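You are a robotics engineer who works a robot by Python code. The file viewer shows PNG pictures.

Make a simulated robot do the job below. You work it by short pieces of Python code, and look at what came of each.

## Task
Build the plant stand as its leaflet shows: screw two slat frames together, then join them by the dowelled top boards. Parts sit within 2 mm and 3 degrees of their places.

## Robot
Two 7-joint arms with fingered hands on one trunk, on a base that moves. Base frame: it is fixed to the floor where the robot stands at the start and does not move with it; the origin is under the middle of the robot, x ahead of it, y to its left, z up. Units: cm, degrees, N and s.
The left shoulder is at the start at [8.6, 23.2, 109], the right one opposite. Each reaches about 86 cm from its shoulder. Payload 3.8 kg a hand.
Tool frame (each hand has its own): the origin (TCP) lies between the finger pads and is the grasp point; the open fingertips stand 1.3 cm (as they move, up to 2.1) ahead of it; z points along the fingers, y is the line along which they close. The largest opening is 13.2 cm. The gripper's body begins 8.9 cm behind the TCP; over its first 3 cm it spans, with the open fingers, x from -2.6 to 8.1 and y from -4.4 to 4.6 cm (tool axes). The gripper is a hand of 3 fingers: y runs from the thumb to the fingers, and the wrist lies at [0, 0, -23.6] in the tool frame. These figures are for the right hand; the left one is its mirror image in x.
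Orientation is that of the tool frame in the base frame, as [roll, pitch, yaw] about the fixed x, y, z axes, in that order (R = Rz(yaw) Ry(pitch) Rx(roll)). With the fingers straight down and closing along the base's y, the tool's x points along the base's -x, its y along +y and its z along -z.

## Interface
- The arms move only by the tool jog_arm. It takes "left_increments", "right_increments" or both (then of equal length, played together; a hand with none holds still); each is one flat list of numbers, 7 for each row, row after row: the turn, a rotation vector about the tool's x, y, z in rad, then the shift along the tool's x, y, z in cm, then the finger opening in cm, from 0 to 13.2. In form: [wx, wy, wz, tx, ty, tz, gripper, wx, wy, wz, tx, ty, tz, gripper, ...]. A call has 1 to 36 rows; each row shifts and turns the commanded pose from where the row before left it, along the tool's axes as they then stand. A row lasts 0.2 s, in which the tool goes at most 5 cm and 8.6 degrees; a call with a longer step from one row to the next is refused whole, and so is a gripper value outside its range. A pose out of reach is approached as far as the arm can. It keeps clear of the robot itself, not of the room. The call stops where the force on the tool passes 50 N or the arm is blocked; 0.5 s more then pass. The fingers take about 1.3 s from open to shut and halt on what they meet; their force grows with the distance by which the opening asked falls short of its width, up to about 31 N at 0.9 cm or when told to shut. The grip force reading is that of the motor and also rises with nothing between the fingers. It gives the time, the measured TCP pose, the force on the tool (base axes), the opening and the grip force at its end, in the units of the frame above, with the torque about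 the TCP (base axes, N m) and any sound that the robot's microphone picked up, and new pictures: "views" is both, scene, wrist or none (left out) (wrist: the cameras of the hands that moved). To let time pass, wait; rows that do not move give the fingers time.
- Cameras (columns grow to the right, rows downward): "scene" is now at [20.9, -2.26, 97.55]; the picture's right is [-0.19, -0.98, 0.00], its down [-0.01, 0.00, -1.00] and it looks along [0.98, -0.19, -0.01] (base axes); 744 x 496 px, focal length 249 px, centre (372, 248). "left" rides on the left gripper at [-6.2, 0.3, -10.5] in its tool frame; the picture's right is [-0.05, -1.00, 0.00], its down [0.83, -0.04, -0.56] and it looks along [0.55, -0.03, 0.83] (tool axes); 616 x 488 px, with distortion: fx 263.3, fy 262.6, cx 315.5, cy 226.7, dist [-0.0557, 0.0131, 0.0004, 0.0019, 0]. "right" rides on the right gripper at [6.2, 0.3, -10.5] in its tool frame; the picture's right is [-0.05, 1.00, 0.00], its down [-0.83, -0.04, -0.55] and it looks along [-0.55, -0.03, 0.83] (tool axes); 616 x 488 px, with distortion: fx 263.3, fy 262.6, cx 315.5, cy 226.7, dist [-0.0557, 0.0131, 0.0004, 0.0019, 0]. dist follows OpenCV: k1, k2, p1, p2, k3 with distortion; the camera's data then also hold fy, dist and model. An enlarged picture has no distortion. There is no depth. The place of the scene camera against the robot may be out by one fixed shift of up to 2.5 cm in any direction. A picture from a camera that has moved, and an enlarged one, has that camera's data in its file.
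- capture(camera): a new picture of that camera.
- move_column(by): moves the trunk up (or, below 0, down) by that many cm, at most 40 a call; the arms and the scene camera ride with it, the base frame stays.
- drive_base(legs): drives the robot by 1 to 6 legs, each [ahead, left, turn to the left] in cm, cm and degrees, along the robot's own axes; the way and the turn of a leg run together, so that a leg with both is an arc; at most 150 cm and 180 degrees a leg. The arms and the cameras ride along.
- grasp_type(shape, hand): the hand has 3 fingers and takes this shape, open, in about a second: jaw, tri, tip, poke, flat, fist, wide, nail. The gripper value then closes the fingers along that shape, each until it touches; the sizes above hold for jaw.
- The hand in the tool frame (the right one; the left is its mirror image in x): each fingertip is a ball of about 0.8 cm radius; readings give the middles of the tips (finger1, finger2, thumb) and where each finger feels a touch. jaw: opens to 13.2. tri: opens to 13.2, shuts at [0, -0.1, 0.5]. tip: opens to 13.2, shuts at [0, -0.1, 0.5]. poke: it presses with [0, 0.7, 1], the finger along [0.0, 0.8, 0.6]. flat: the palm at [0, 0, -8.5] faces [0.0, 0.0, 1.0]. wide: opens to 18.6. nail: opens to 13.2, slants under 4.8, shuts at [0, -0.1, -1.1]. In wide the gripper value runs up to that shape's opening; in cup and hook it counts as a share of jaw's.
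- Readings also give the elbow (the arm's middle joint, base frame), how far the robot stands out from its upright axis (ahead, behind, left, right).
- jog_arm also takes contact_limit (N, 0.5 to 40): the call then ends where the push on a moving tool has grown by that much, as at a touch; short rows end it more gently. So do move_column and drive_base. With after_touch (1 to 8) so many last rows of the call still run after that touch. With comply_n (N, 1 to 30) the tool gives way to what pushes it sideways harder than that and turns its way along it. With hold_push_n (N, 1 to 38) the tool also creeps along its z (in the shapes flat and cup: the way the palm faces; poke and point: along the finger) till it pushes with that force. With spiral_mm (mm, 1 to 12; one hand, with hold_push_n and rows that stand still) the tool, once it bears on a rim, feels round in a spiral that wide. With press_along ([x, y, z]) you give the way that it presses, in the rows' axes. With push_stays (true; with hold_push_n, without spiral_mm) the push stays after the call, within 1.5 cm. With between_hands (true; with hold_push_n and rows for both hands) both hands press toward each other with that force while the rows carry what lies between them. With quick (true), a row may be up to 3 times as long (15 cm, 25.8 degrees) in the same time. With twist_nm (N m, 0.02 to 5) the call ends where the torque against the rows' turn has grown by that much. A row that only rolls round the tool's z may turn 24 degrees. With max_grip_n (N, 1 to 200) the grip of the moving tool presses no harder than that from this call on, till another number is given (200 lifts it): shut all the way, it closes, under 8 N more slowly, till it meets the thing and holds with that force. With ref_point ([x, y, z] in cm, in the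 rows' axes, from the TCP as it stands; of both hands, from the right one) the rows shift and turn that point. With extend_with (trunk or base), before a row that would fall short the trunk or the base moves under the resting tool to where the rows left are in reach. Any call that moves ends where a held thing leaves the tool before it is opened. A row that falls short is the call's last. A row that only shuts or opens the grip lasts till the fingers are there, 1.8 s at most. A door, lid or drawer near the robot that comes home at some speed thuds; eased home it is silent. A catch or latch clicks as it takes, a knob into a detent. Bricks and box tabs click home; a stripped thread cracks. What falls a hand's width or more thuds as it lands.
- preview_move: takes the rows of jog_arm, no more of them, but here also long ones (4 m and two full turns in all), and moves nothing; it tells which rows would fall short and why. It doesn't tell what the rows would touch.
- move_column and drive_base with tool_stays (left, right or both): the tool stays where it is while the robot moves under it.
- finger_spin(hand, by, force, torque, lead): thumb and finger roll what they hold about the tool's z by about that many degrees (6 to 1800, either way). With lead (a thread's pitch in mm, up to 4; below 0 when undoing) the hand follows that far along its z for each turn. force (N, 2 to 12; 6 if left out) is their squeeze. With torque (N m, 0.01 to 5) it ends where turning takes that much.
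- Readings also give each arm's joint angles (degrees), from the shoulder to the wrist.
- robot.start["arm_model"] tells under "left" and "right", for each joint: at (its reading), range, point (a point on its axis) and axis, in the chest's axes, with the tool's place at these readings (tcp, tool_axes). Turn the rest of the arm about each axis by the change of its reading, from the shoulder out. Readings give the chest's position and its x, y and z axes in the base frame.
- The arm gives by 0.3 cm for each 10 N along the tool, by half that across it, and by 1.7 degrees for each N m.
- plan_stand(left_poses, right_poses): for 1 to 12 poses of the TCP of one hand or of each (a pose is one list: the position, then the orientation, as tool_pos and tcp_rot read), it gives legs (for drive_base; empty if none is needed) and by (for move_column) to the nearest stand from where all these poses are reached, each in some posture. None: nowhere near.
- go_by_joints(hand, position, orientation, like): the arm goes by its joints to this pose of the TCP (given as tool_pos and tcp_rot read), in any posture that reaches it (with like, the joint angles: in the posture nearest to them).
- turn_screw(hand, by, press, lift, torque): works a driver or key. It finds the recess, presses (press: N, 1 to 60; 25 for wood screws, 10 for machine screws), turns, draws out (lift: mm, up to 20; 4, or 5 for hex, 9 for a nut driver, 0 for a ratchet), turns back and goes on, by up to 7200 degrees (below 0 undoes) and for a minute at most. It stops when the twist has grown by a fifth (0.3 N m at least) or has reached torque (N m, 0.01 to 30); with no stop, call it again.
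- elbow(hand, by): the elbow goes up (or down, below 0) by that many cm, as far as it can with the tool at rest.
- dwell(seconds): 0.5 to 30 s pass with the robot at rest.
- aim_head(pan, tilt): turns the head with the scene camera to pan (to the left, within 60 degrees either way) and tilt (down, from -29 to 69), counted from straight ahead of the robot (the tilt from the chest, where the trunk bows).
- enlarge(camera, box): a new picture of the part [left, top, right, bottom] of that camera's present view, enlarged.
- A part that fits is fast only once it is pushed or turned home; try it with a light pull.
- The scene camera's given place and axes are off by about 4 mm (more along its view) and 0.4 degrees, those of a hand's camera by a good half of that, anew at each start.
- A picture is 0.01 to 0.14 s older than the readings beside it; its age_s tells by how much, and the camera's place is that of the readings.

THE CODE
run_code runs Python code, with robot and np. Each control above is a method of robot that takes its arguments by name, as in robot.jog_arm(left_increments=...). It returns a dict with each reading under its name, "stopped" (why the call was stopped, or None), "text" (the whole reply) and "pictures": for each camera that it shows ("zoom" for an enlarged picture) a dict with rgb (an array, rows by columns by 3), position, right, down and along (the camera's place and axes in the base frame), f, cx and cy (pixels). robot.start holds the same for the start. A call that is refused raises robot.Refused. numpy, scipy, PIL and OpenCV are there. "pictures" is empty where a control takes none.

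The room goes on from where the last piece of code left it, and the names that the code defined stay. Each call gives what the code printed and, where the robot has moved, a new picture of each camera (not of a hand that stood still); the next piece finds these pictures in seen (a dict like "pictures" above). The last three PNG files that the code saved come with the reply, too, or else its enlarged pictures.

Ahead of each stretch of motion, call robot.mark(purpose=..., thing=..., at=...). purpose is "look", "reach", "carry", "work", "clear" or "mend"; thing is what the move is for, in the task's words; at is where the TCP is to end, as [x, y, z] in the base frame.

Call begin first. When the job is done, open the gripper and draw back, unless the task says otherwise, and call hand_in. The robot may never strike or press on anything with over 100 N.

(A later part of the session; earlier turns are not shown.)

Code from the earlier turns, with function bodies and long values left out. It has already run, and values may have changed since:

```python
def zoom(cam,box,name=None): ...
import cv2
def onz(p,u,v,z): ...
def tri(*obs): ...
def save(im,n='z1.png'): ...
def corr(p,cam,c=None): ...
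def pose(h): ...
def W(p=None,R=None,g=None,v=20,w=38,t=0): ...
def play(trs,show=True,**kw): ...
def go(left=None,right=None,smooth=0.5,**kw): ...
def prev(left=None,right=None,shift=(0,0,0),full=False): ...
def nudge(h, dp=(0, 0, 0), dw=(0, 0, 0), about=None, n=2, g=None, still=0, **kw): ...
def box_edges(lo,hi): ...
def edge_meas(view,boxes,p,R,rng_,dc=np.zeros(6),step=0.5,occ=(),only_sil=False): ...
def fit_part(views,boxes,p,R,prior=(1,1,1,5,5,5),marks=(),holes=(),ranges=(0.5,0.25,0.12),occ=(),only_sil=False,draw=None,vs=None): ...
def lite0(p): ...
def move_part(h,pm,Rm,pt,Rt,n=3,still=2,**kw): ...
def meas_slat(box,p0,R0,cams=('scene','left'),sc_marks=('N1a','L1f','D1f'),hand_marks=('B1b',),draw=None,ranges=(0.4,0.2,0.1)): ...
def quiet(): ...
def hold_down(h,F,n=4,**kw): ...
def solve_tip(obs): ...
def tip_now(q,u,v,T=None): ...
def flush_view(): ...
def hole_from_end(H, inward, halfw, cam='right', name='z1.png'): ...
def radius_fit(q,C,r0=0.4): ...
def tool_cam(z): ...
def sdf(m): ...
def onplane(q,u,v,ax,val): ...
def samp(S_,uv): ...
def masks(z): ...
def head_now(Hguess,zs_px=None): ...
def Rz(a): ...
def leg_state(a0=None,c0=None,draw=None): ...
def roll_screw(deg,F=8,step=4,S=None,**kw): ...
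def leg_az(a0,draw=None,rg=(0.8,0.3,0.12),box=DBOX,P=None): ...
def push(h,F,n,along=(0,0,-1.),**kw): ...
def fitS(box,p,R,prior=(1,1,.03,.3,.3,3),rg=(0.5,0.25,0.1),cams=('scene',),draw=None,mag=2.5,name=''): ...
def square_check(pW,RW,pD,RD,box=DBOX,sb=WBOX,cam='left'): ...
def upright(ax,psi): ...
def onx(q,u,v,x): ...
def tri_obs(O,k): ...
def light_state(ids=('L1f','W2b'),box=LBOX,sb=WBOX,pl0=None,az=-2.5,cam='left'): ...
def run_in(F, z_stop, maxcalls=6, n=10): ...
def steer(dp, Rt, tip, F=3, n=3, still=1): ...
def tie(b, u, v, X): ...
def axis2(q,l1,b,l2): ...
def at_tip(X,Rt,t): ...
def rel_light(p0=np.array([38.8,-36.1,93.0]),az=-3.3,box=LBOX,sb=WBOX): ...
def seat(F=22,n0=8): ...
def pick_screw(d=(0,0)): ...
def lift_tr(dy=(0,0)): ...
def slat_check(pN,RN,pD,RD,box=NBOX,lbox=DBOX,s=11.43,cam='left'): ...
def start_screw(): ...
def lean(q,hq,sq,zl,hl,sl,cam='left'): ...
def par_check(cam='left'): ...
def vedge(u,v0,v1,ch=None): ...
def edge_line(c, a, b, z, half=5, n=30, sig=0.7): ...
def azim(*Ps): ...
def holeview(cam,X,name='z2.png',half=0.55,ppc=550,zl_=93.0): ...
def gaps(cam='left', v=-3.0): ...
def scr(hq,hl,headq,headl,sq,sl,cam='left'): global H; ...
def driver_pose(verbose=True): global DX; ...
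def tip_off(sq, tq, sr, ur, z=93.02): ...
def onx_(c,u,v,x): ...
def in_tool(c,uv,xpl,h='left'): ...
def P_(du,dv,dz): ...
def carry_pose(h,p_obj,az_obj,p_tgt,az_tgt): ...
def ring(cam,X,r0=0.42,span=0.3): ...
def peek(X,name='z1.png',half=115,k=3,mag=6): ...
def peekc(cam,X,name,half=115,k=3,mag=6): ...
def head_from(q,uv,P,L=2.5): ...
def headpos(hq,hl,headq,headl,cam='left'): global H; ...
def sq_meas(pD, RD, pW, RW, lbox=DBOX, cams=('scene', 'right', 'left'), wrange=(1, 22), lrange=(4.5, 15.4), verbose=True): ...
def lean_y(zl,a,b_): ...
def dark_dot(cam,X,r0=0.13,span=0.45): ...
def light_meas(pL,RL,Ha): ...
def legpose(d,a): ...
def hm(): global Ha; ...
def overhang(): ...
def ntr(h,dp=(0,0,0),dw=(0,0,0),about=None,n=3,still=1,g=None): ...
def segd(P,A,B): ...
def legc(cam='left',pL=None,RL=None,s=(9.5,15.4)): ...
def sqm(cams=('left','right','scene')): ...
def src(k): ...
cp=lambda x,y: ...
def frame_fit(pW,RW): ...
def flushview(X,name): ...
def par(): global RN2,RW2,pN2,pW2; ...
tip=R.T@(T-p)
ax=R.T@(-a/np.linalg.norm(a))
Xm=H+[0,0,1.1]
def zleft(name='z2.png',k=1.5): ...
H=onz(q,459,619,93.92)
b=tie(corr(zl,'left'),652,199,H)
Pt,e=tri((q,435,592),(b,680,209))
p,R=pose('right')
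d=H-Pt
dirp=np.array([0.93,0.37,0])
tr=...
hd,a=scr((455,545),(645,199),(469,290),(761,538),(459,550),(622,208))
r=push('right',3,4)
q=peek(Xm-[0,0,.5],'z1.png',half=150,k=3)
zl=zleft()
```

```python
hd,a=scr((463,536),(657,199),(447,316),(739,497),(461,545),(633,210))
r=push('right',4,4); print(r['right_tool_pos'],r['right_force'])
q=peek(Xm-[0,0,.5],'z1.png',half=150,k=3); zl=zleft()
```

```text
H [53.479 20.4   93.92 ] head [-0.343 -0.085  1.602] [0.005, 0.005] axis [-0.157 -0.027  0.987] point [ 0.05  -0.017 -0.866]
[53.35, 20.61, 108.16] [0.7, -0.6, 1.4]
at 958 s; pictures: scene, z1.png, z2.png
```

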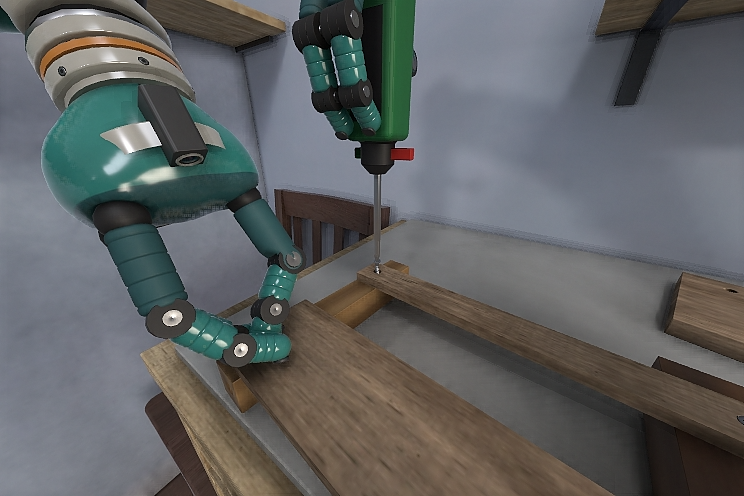

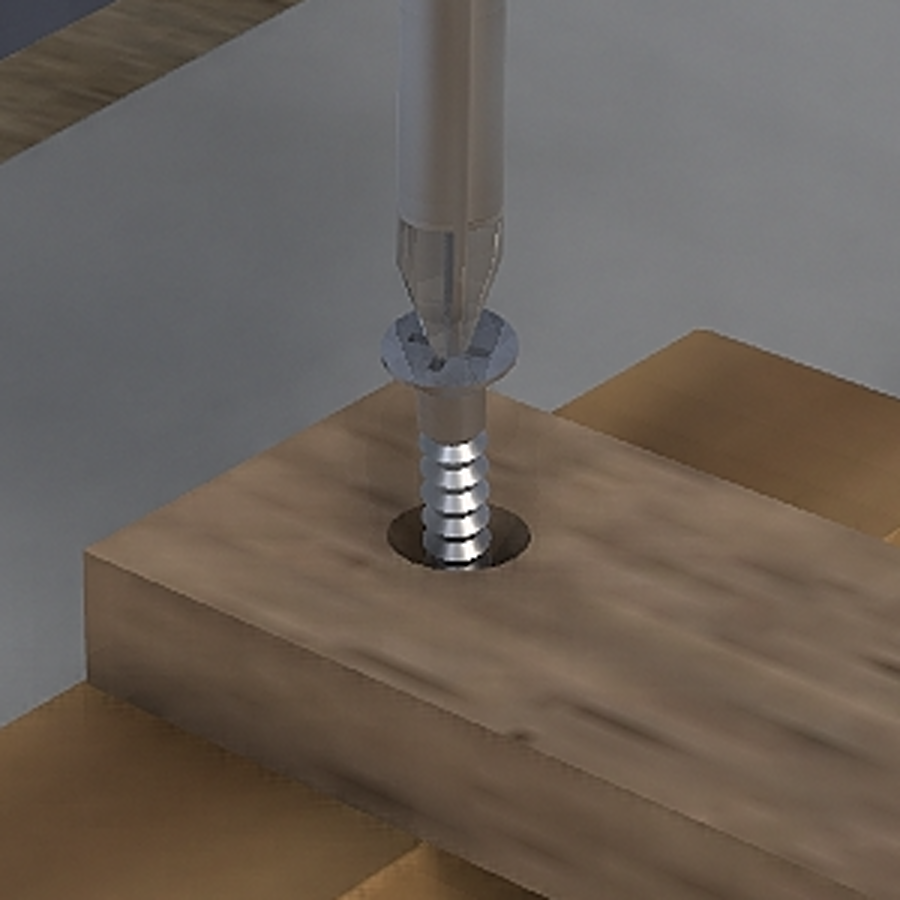

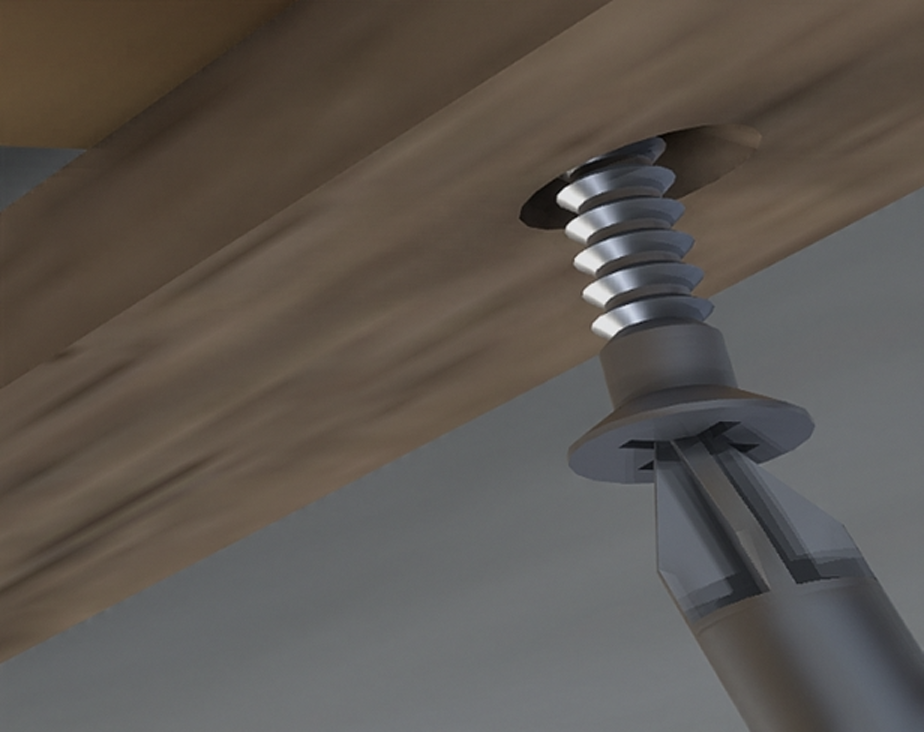

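```python
hd,a=scr((459,536),(641,177),(450,348),(692,441),(457,545),(616,185))
pil=hd-2.45*a; print('point',pil)
```

```text
H [53.464 20.419 93.92 ] head [-0.345 -0.131  1.406] [0.004, 0.004] axis [-0.181 -0.066  0.981] point [ 0.108  0.034 -1.047]
point [ 0.099  0.031 -0.998]
at 958 s; pictures: none, as the robot has not moved
```

```python
p,R=pose('right')
r=steer((0.36,0.19),R,tip,F=4,n=4,still=1); print(r['right_tool_pos'],r['right_force'],r['right_wrist_torque'])
q=peek(Xm-[0,0,.5],'z1.png',half=150,k=3); zl=zleft()
```

```text
[53.56, 20.82, 108.11] [0.8, -0.2, -0.9] [-0.06, 0.07, -0.01]
at 960 s; pictures: scene, right, z1.png, z2.png
```

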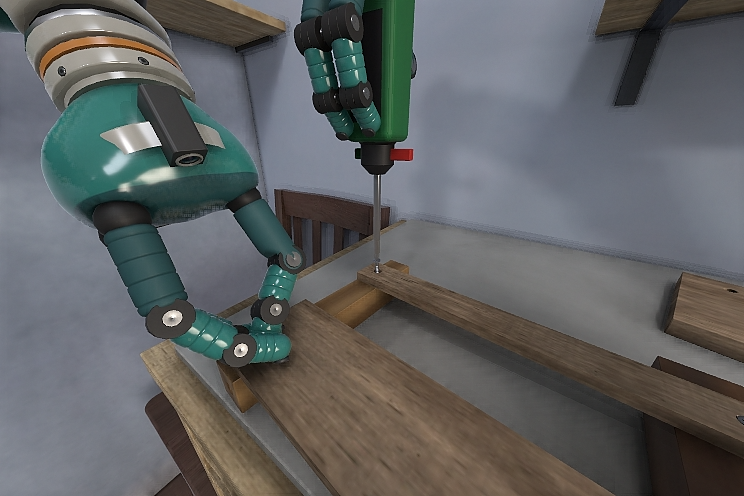

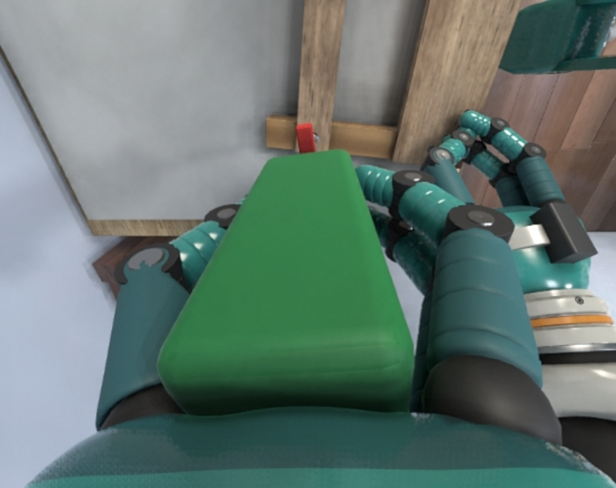

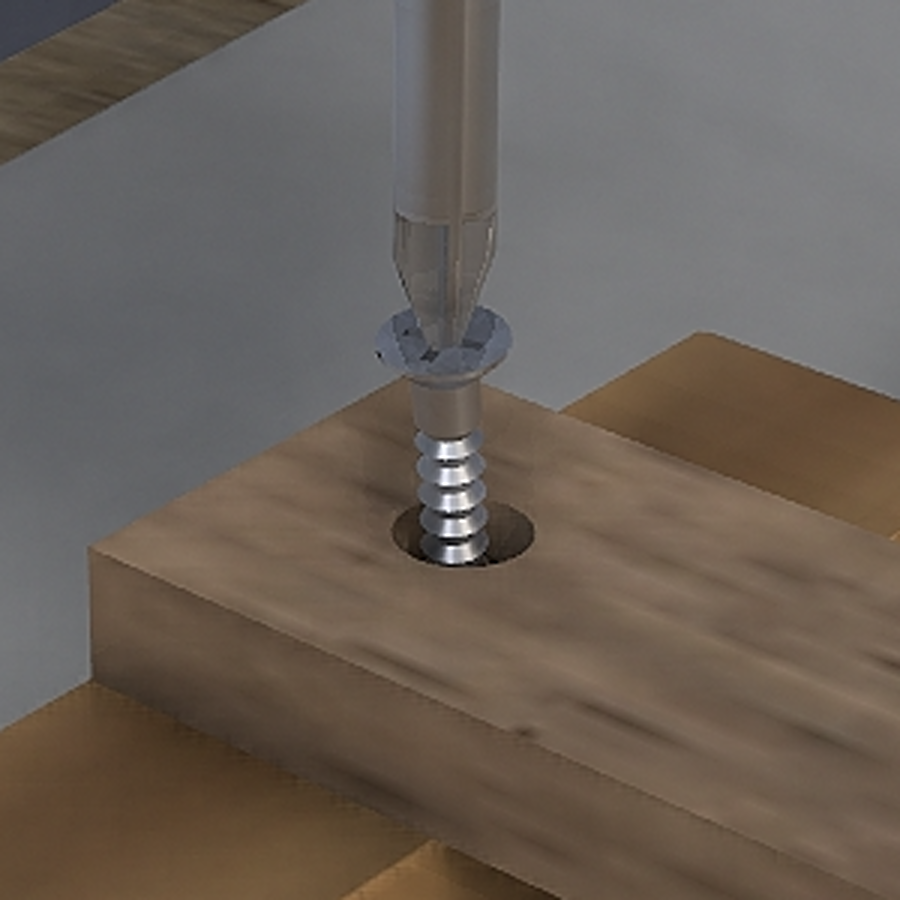

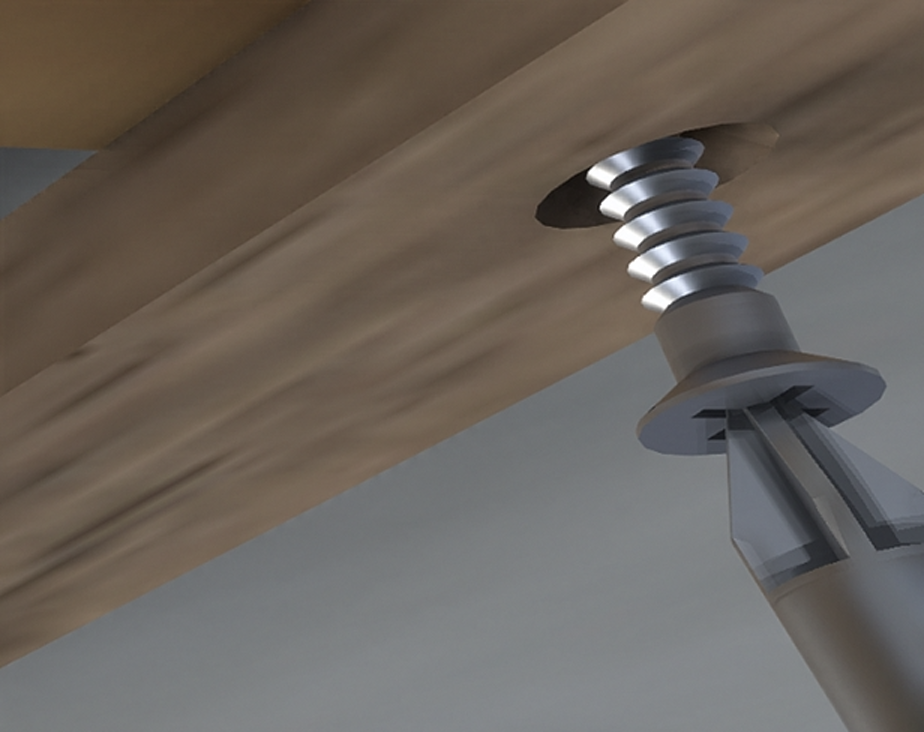

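```python
hd,a=scr((464,534),(657,175),(444,341),(762,408),(456,552),(645,160))
```

```text
H [53.529 20.42  93.92 ] head [-0.214  0.021  1.339] [0.006, 0.006] axis [-0.119 -0.007  0.993] point [ 0.084  0.038 -1.143]
at 960 s; pictures: none, as the robot has not moved
```

```python
p,R=pose('right')
r=steer((0.29,0.02),R,tip,F=4,n=3,still=1); print(r['right_tool_pos'],r['right_force'],r['right_wrist_torque'])
q=peek(Xm-[0,0,.5],'z1.png',half=150,k=3); zl=zleft()
```

```text
[53.85, 20.87, 108.25] [0.1, -0.2, 1.8] [-0.03, 0.09, 0.0]
at 961 s; pictures: scene, right, z1.png, z2.png
```

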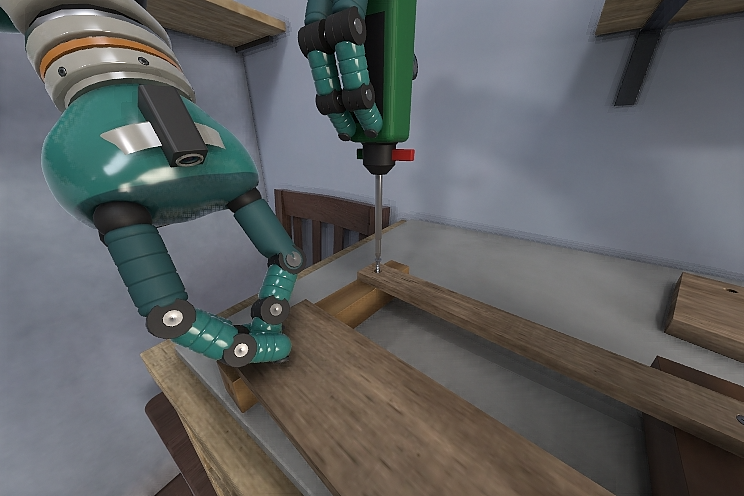

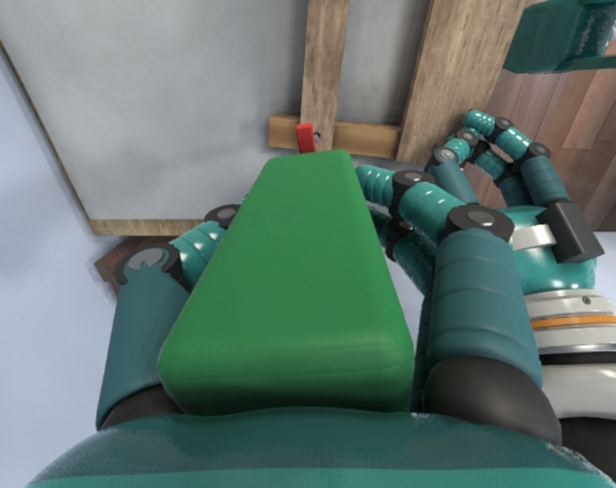

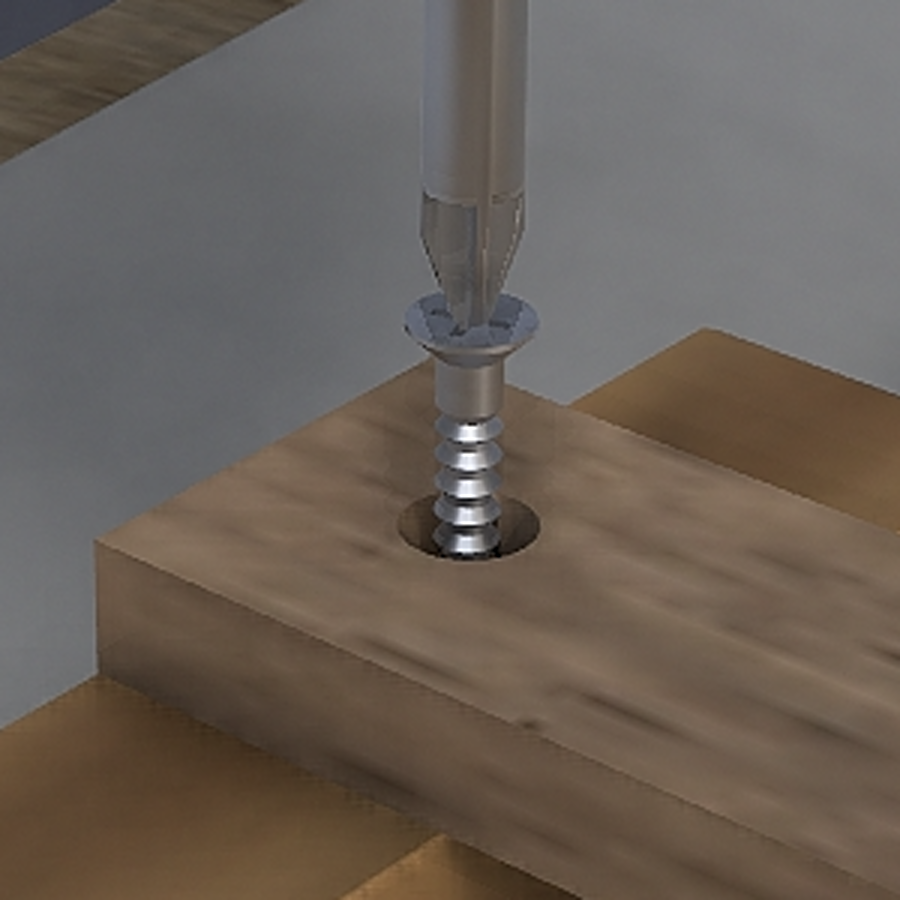

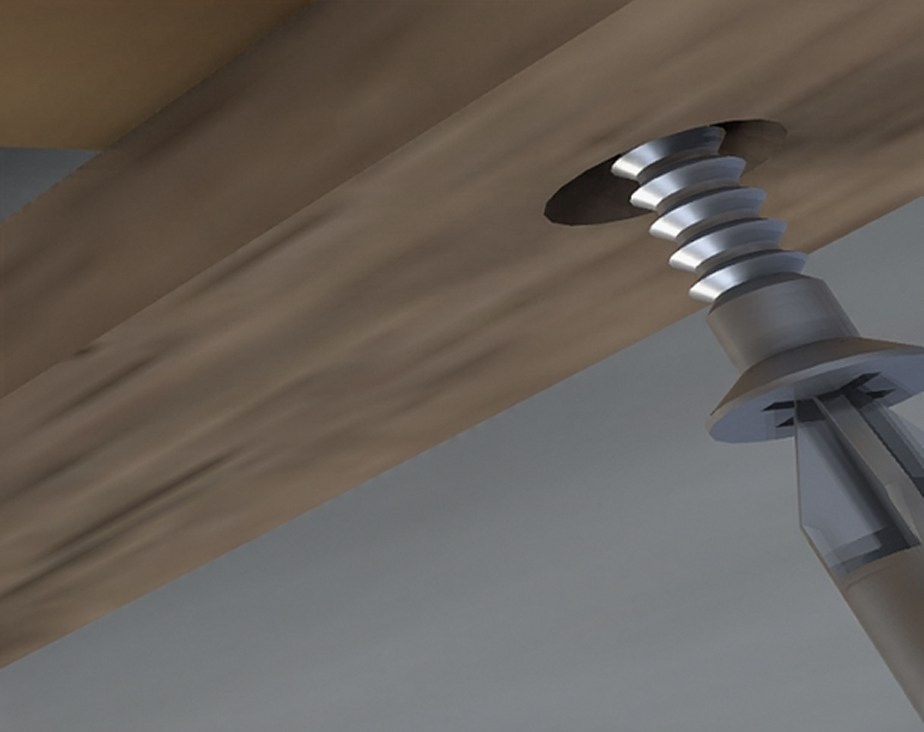

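```python
hd,a=scr((469,527),(666,172),(472,320),(831,394),(468,540),(668,152))
if np.hypot(a[0],a[1])<0.035:
    robot.mark(purpose='work',thing='screw 4 of frame 2',at=[53.85,20.85,106.6])
    r=push('right',7.5,4); print(r['right_tool_pos'],r['right_force'],r['right_wrist_torque'])
    q=peek(Xm-[0,0,.5],'z1.png',half=150,k=3); zl=zleft()
```

```text
H [53.581 20.433 93.92 ] head [0.058 0.033 1.306] [0.01, 0.01] axis [0.016 0.003 1.   ] point [ 0.02   0.026 -1.193]
[53.87, 20.91, 107.98] [0.0, -0.7, 1.1] [-0.04, 0.01, 0.01]
at 962 s; pictures: scene, z1.png, z2.png
```

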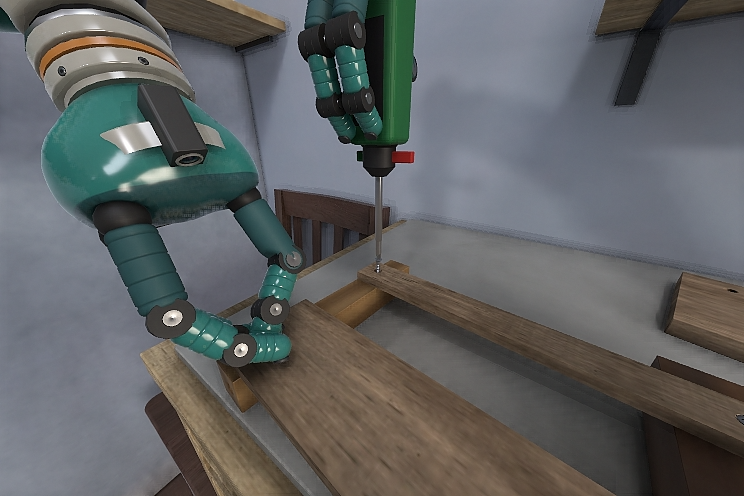

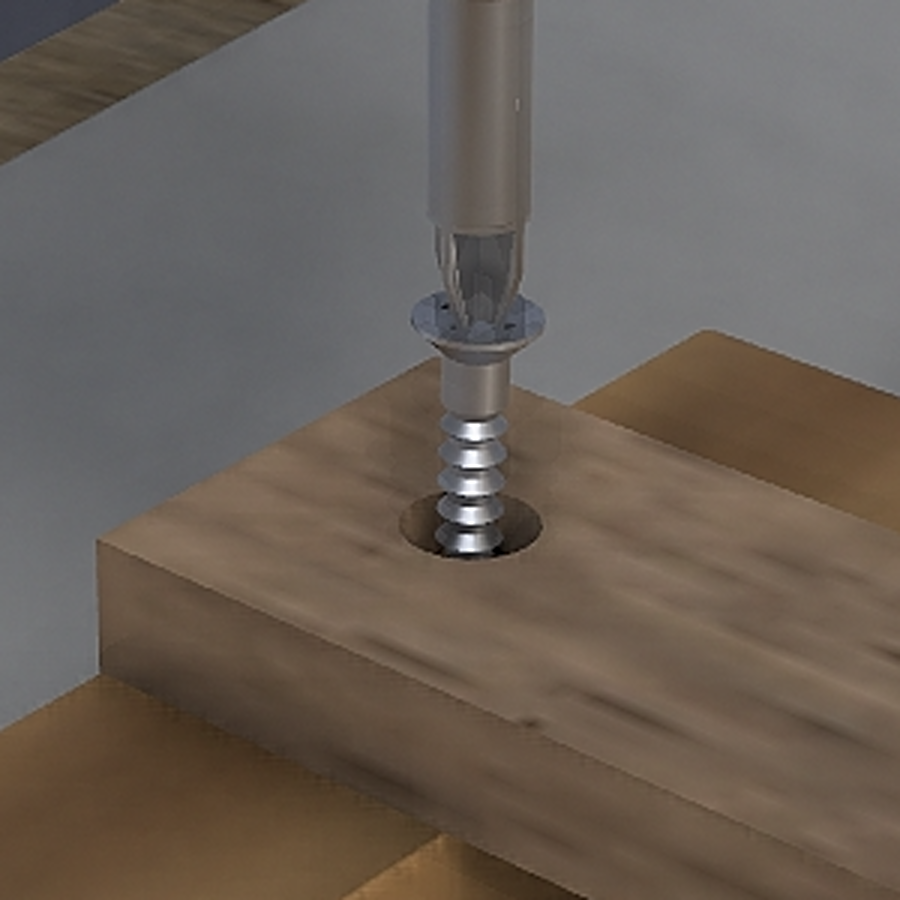

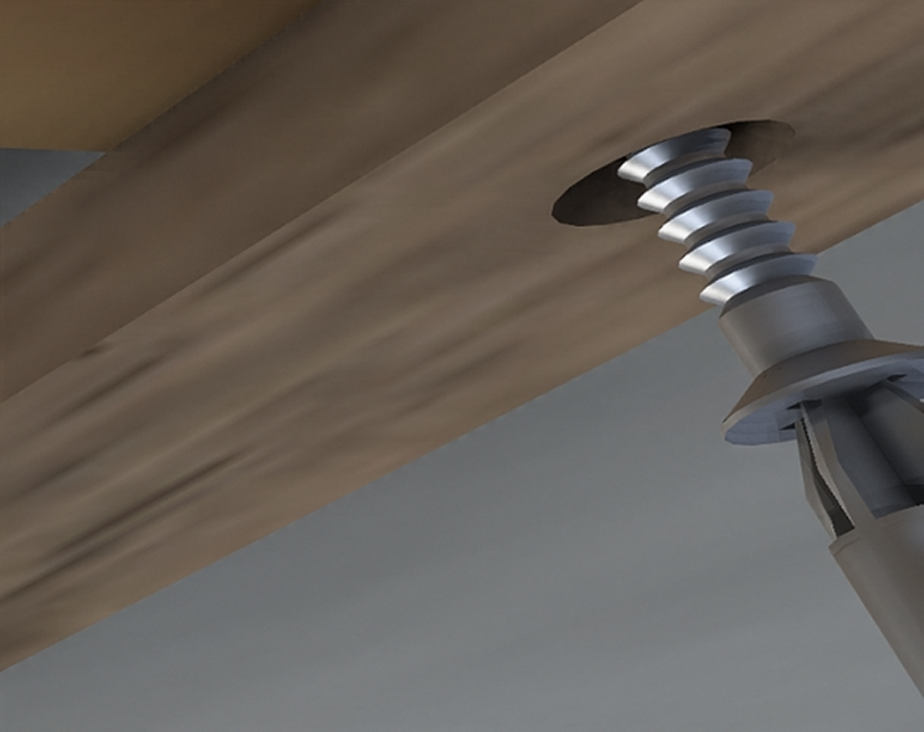

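```python
p,R=pose('right')
r=steer((-0.07,0.01),R,tip,F=5,n=1,still=1)
r=push('right',9,4); print(r['right_tool_pos'],r['right_force'],r['right_wrist_torque'])
q=peek(Xm-[0,0,.5],'z1.png',half=150,k=3); zl=zleft()
```

```text
[53.88, 20.74, 107.91] [-1.0, -1.0, 6.7] [-0.09, -0.01, 0.06]
at 964 s; pictures: scene, z1.png, z2.png
```

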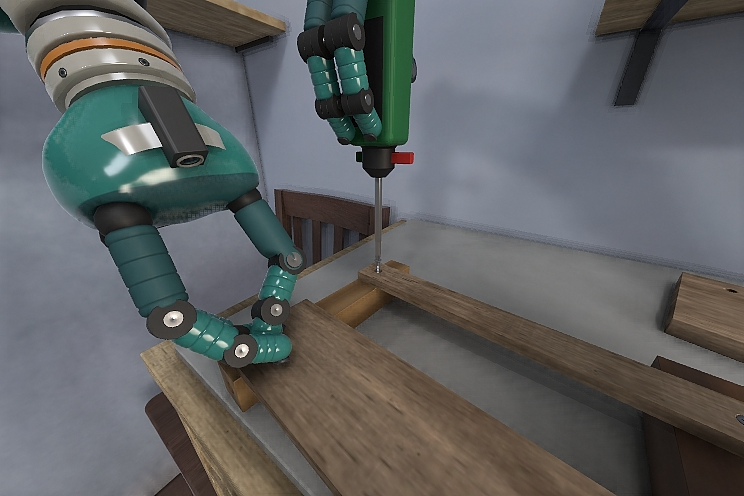

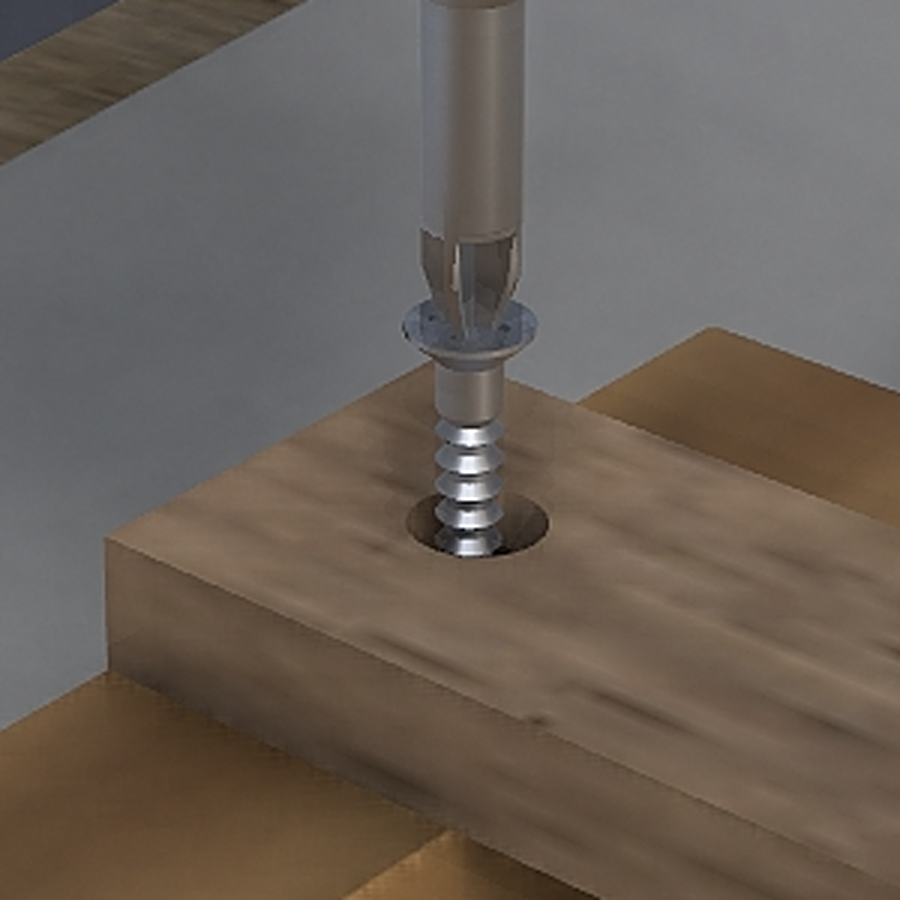

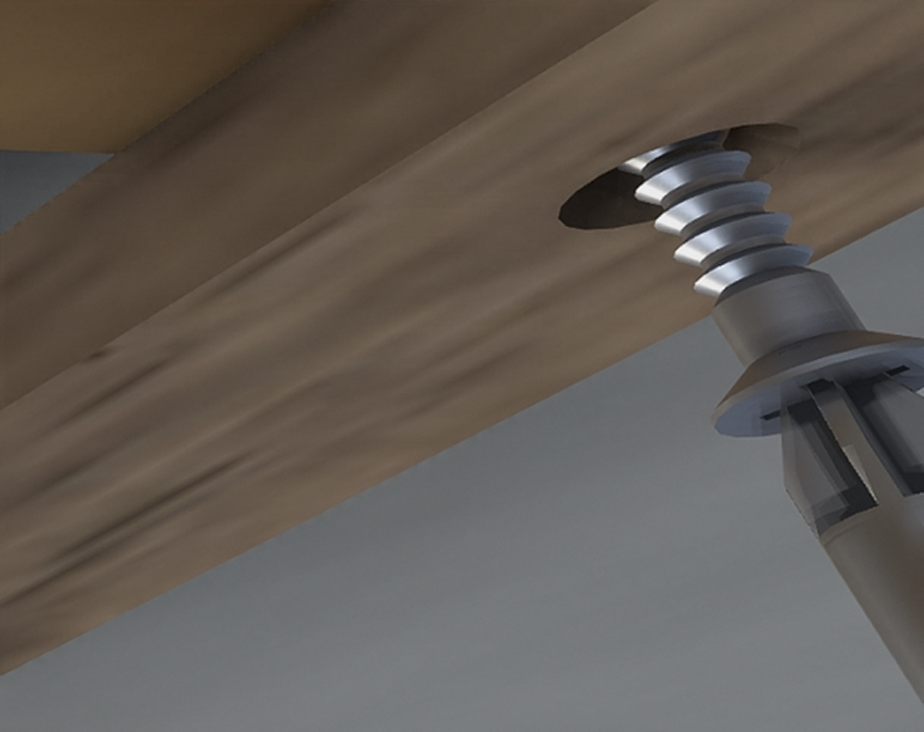

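```python
r=push('right',12,4); print(r['right_tool_pos'],r['right_force'],r['right_wrist_torque'])
if r['right_wrist_torque'][2]>0.07:
    r=run_in(17,106.95,n=14)
    q=peek(Xm-[0,0,.8],'z3.png',half=150,k=3)
    r=seat(25,n0=10)
q=peek(Xm-[0,0,.8],'z1.png',half=150,k=3); zl=zleft()
```

```text
[53.83, 20.82, 107.74] [0.0, 0.2, 7.2] [-0.05, -0.11, 0.08]
970.8 [53.73, 20.87, 107.34] [0.2, -0.4, 12.2] [-0.1, -0.05, 0.2] L [-2.1, -0.1, 14.9] [0.12, -0.19, 0.03] None []
973.6 [53.81, 20.84, 106.86] [0.4, 0.0, 12.1] [-0.11, -0.06, 0.29] L [-1.8, 0.7, 14.9] [0.15, -0.2, 0.06] None []
976.6 [53.79, 20.84, 106.47] [-0.1, -0.4, 19.6] [-0.09, -0.09, 0.42] L [-2.1, 0.1, 14.5] [0.13, -0.15, 0.03] None []
977.4 [53.78, 20.86, 106.45] [1.1, -0.9, 21.2] [-0.11, -0.17, 0.56] L [-1.2, -0.3, 14.0] [0.14, -0.17, 0.05] None []
at 978 s; pictures: scene, right, z3.png, z1.png, z2.png
```

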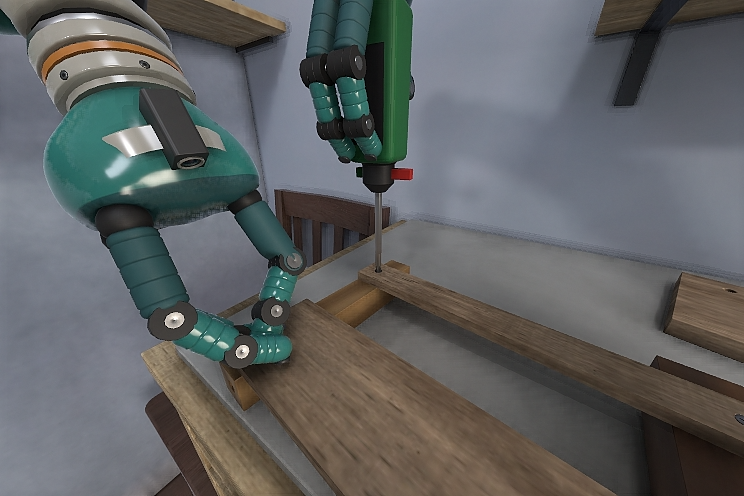

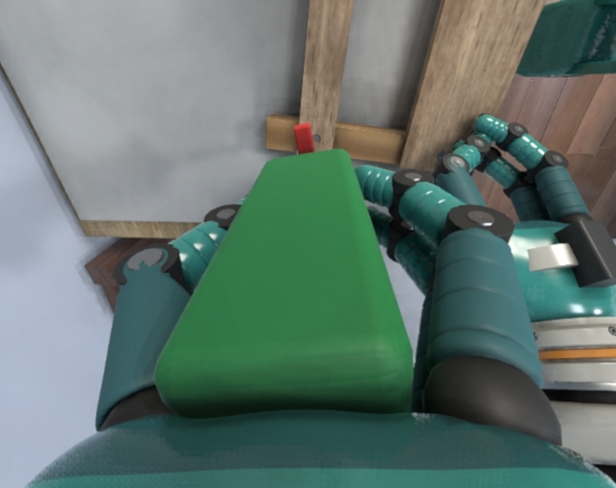

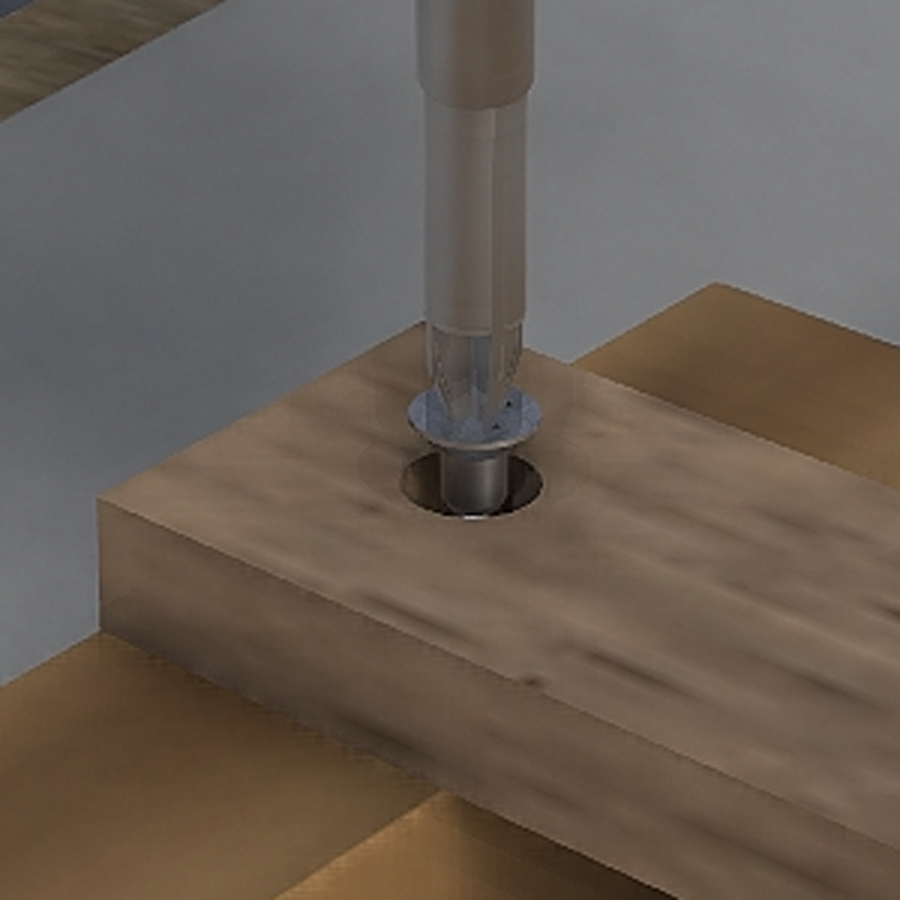

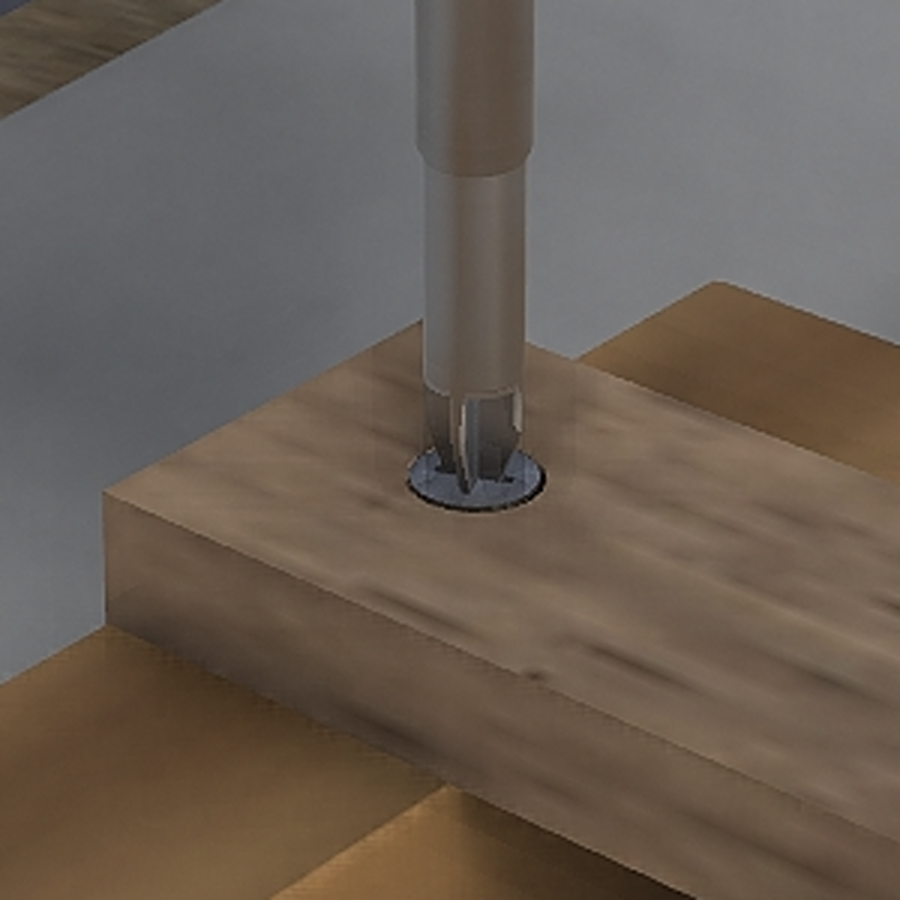

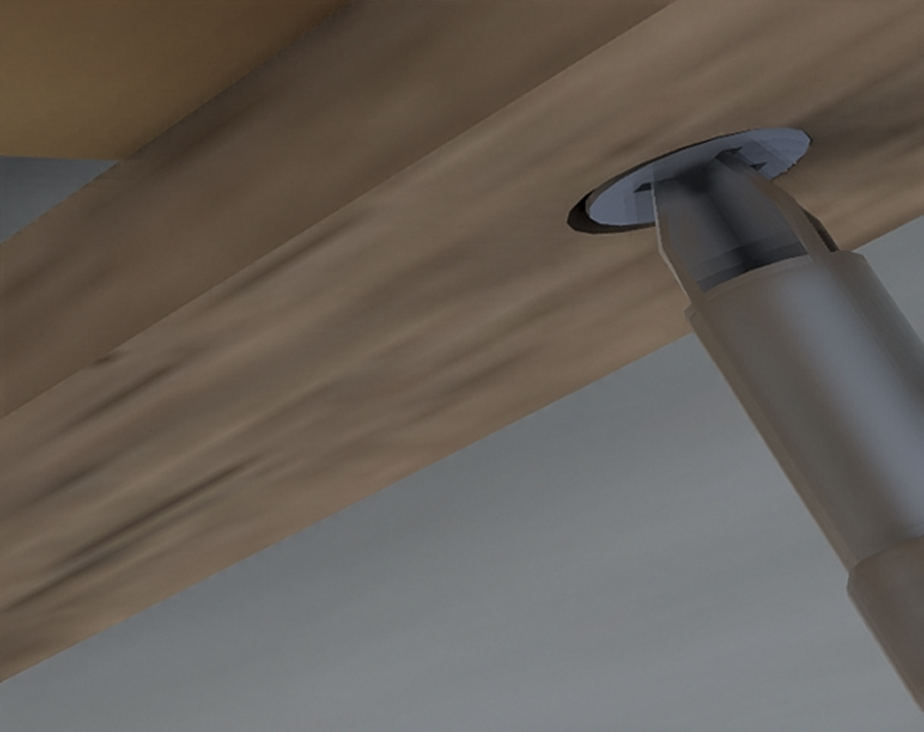

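```python
r=push('right',25,3); print(r['time_s'],r['right_tool_pos'],r['right_force'],r['right_wrist_torque'],[l for l in r['text'].split('\n') if 'heard' in l])
q=peek(Xm-[0,0,.8],'z1.png',half=150,k=3)
```

```text
978.3 [53.78, 20.86, 106.44] [0.8, 0.1, 21.8] [-0.09, -0.14, 0.54] []
at 978 s; pictures: scene, z1.png
```

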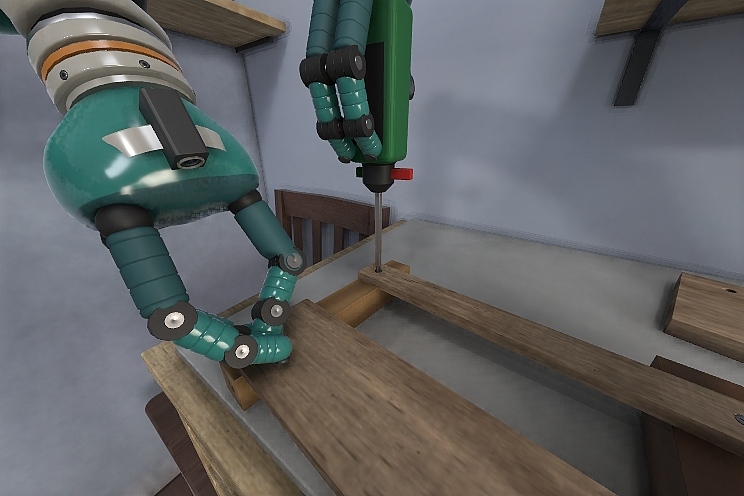

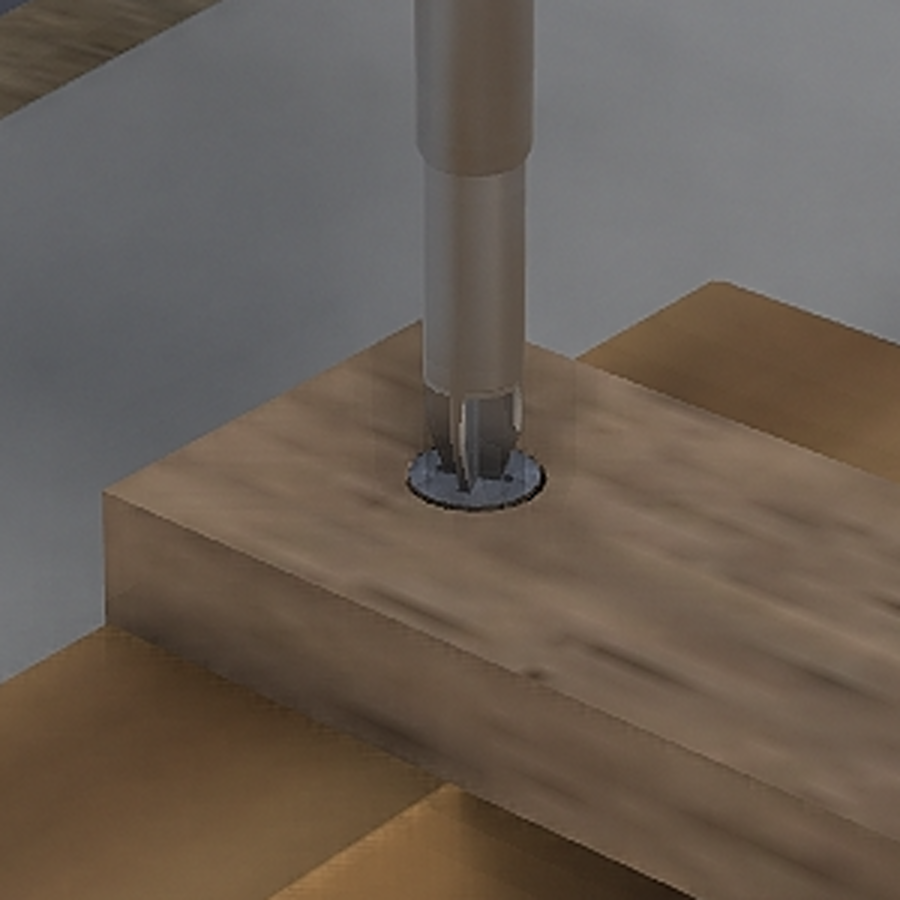

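```python
p,R=pose('right'); pl,Rl=pose('left')
S2,c,_=ring('left',np.array([42.3,22.05,93.92]),span=0.4); print(S2)
tip=np.array([-0.3,0.15,12.92]); Ru=upright(ax,270)
tg=at_tip(np.array([42.25,22.06,93.92+0.7]),Ru,tip)
robot.mark(purpose='reach',thing='screw 2 of frame 2',at=list(map(float,tg)))
wl=[W(pl+[0,0.5,2.0],Rl,0,v=8),W([43,37,103],Rl,0,v=18)]
wr=[W(p+[0,0,2.0],R,v=6),W(p+[-1.5,0,3.6],Ru,v=8),W(tg+[1,0,2.2],Ru,v=12),W(tg+[0,0,1.1],Ru,v=6)]
prev(left=wl)
r=go(left=wl,right=wr)
p,R=pose('right'); T=p+R@tip; print(T)
S2,c,_=ring('scene',np.array([42.2,22.05,93.92]),span=0.4); print(S2)
q=peek(S2+[0,0,0.5],'z1.png',half=150,k=3)
zr=zoom('right',[262,85,365,166]); im=np.mean([zoom('right',[262,85,365,166])['rgb'].astype(np.float32) for i in range(3)],0)
save(cv2.resize(im[280:420,260:400].astype(np.uint8),None,fx=6,fy=6,interpolation=cv2.INTER_CUBIC),'z2.png')
```

```text
[42.484 22.16  93.92 ]
every row is in reach
left fingertips at the last pose, as now bent (base frame): [[44.4, 38.2, 102.1], [43.4, 35.9, 102.8], [43.2, 37.1, 102.5]]
t=981.3 stopped=None
 left pos [43.31, 36.95, 102.23] rot [-177.2, -30.0, -96.9] F [0.0, 0.4, 0.0] T [0.0, 0.02, -0.02] w 0.00 gf 31.1 q [32.1, 110.4, -32.5, 114.1, -43.6, 68.1, 5.6] elb [15.42, 56.76, 129.22]
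 right pos [42.46, 22.45, 107.72] rot [179.8, -2.3, -91.1] F [0.9, 1.0, -3.5] T [0.01, -0.02, 0.0] w 3.66 gf 31.0 q [118.5, 2.9, -71.1, 70.0, -73.8, 94.1, 93.7] elb [41.03, -6.57, 129.42]
  left joints allow a turn about the tool's z of: [170.0, -160.0]
  right joints allow a turn about the tool's z of: [80.0, -260.0]
  right_touch: [[1.18, 2.03, 0.51], [-1.15, 2.19, 0.61], [0.04, -2.12, 0.31]]
  left err [ 0.31 -0.05 -0.77] 0.73 deg
  right err [ 0.184  0.135 -0.922] 1.36 deg
[42.261 22.235 94.799]
[42.288 22.198 93.92 ]
at 983 s; pictures: scene, right, left, z1.png, z2.png
```

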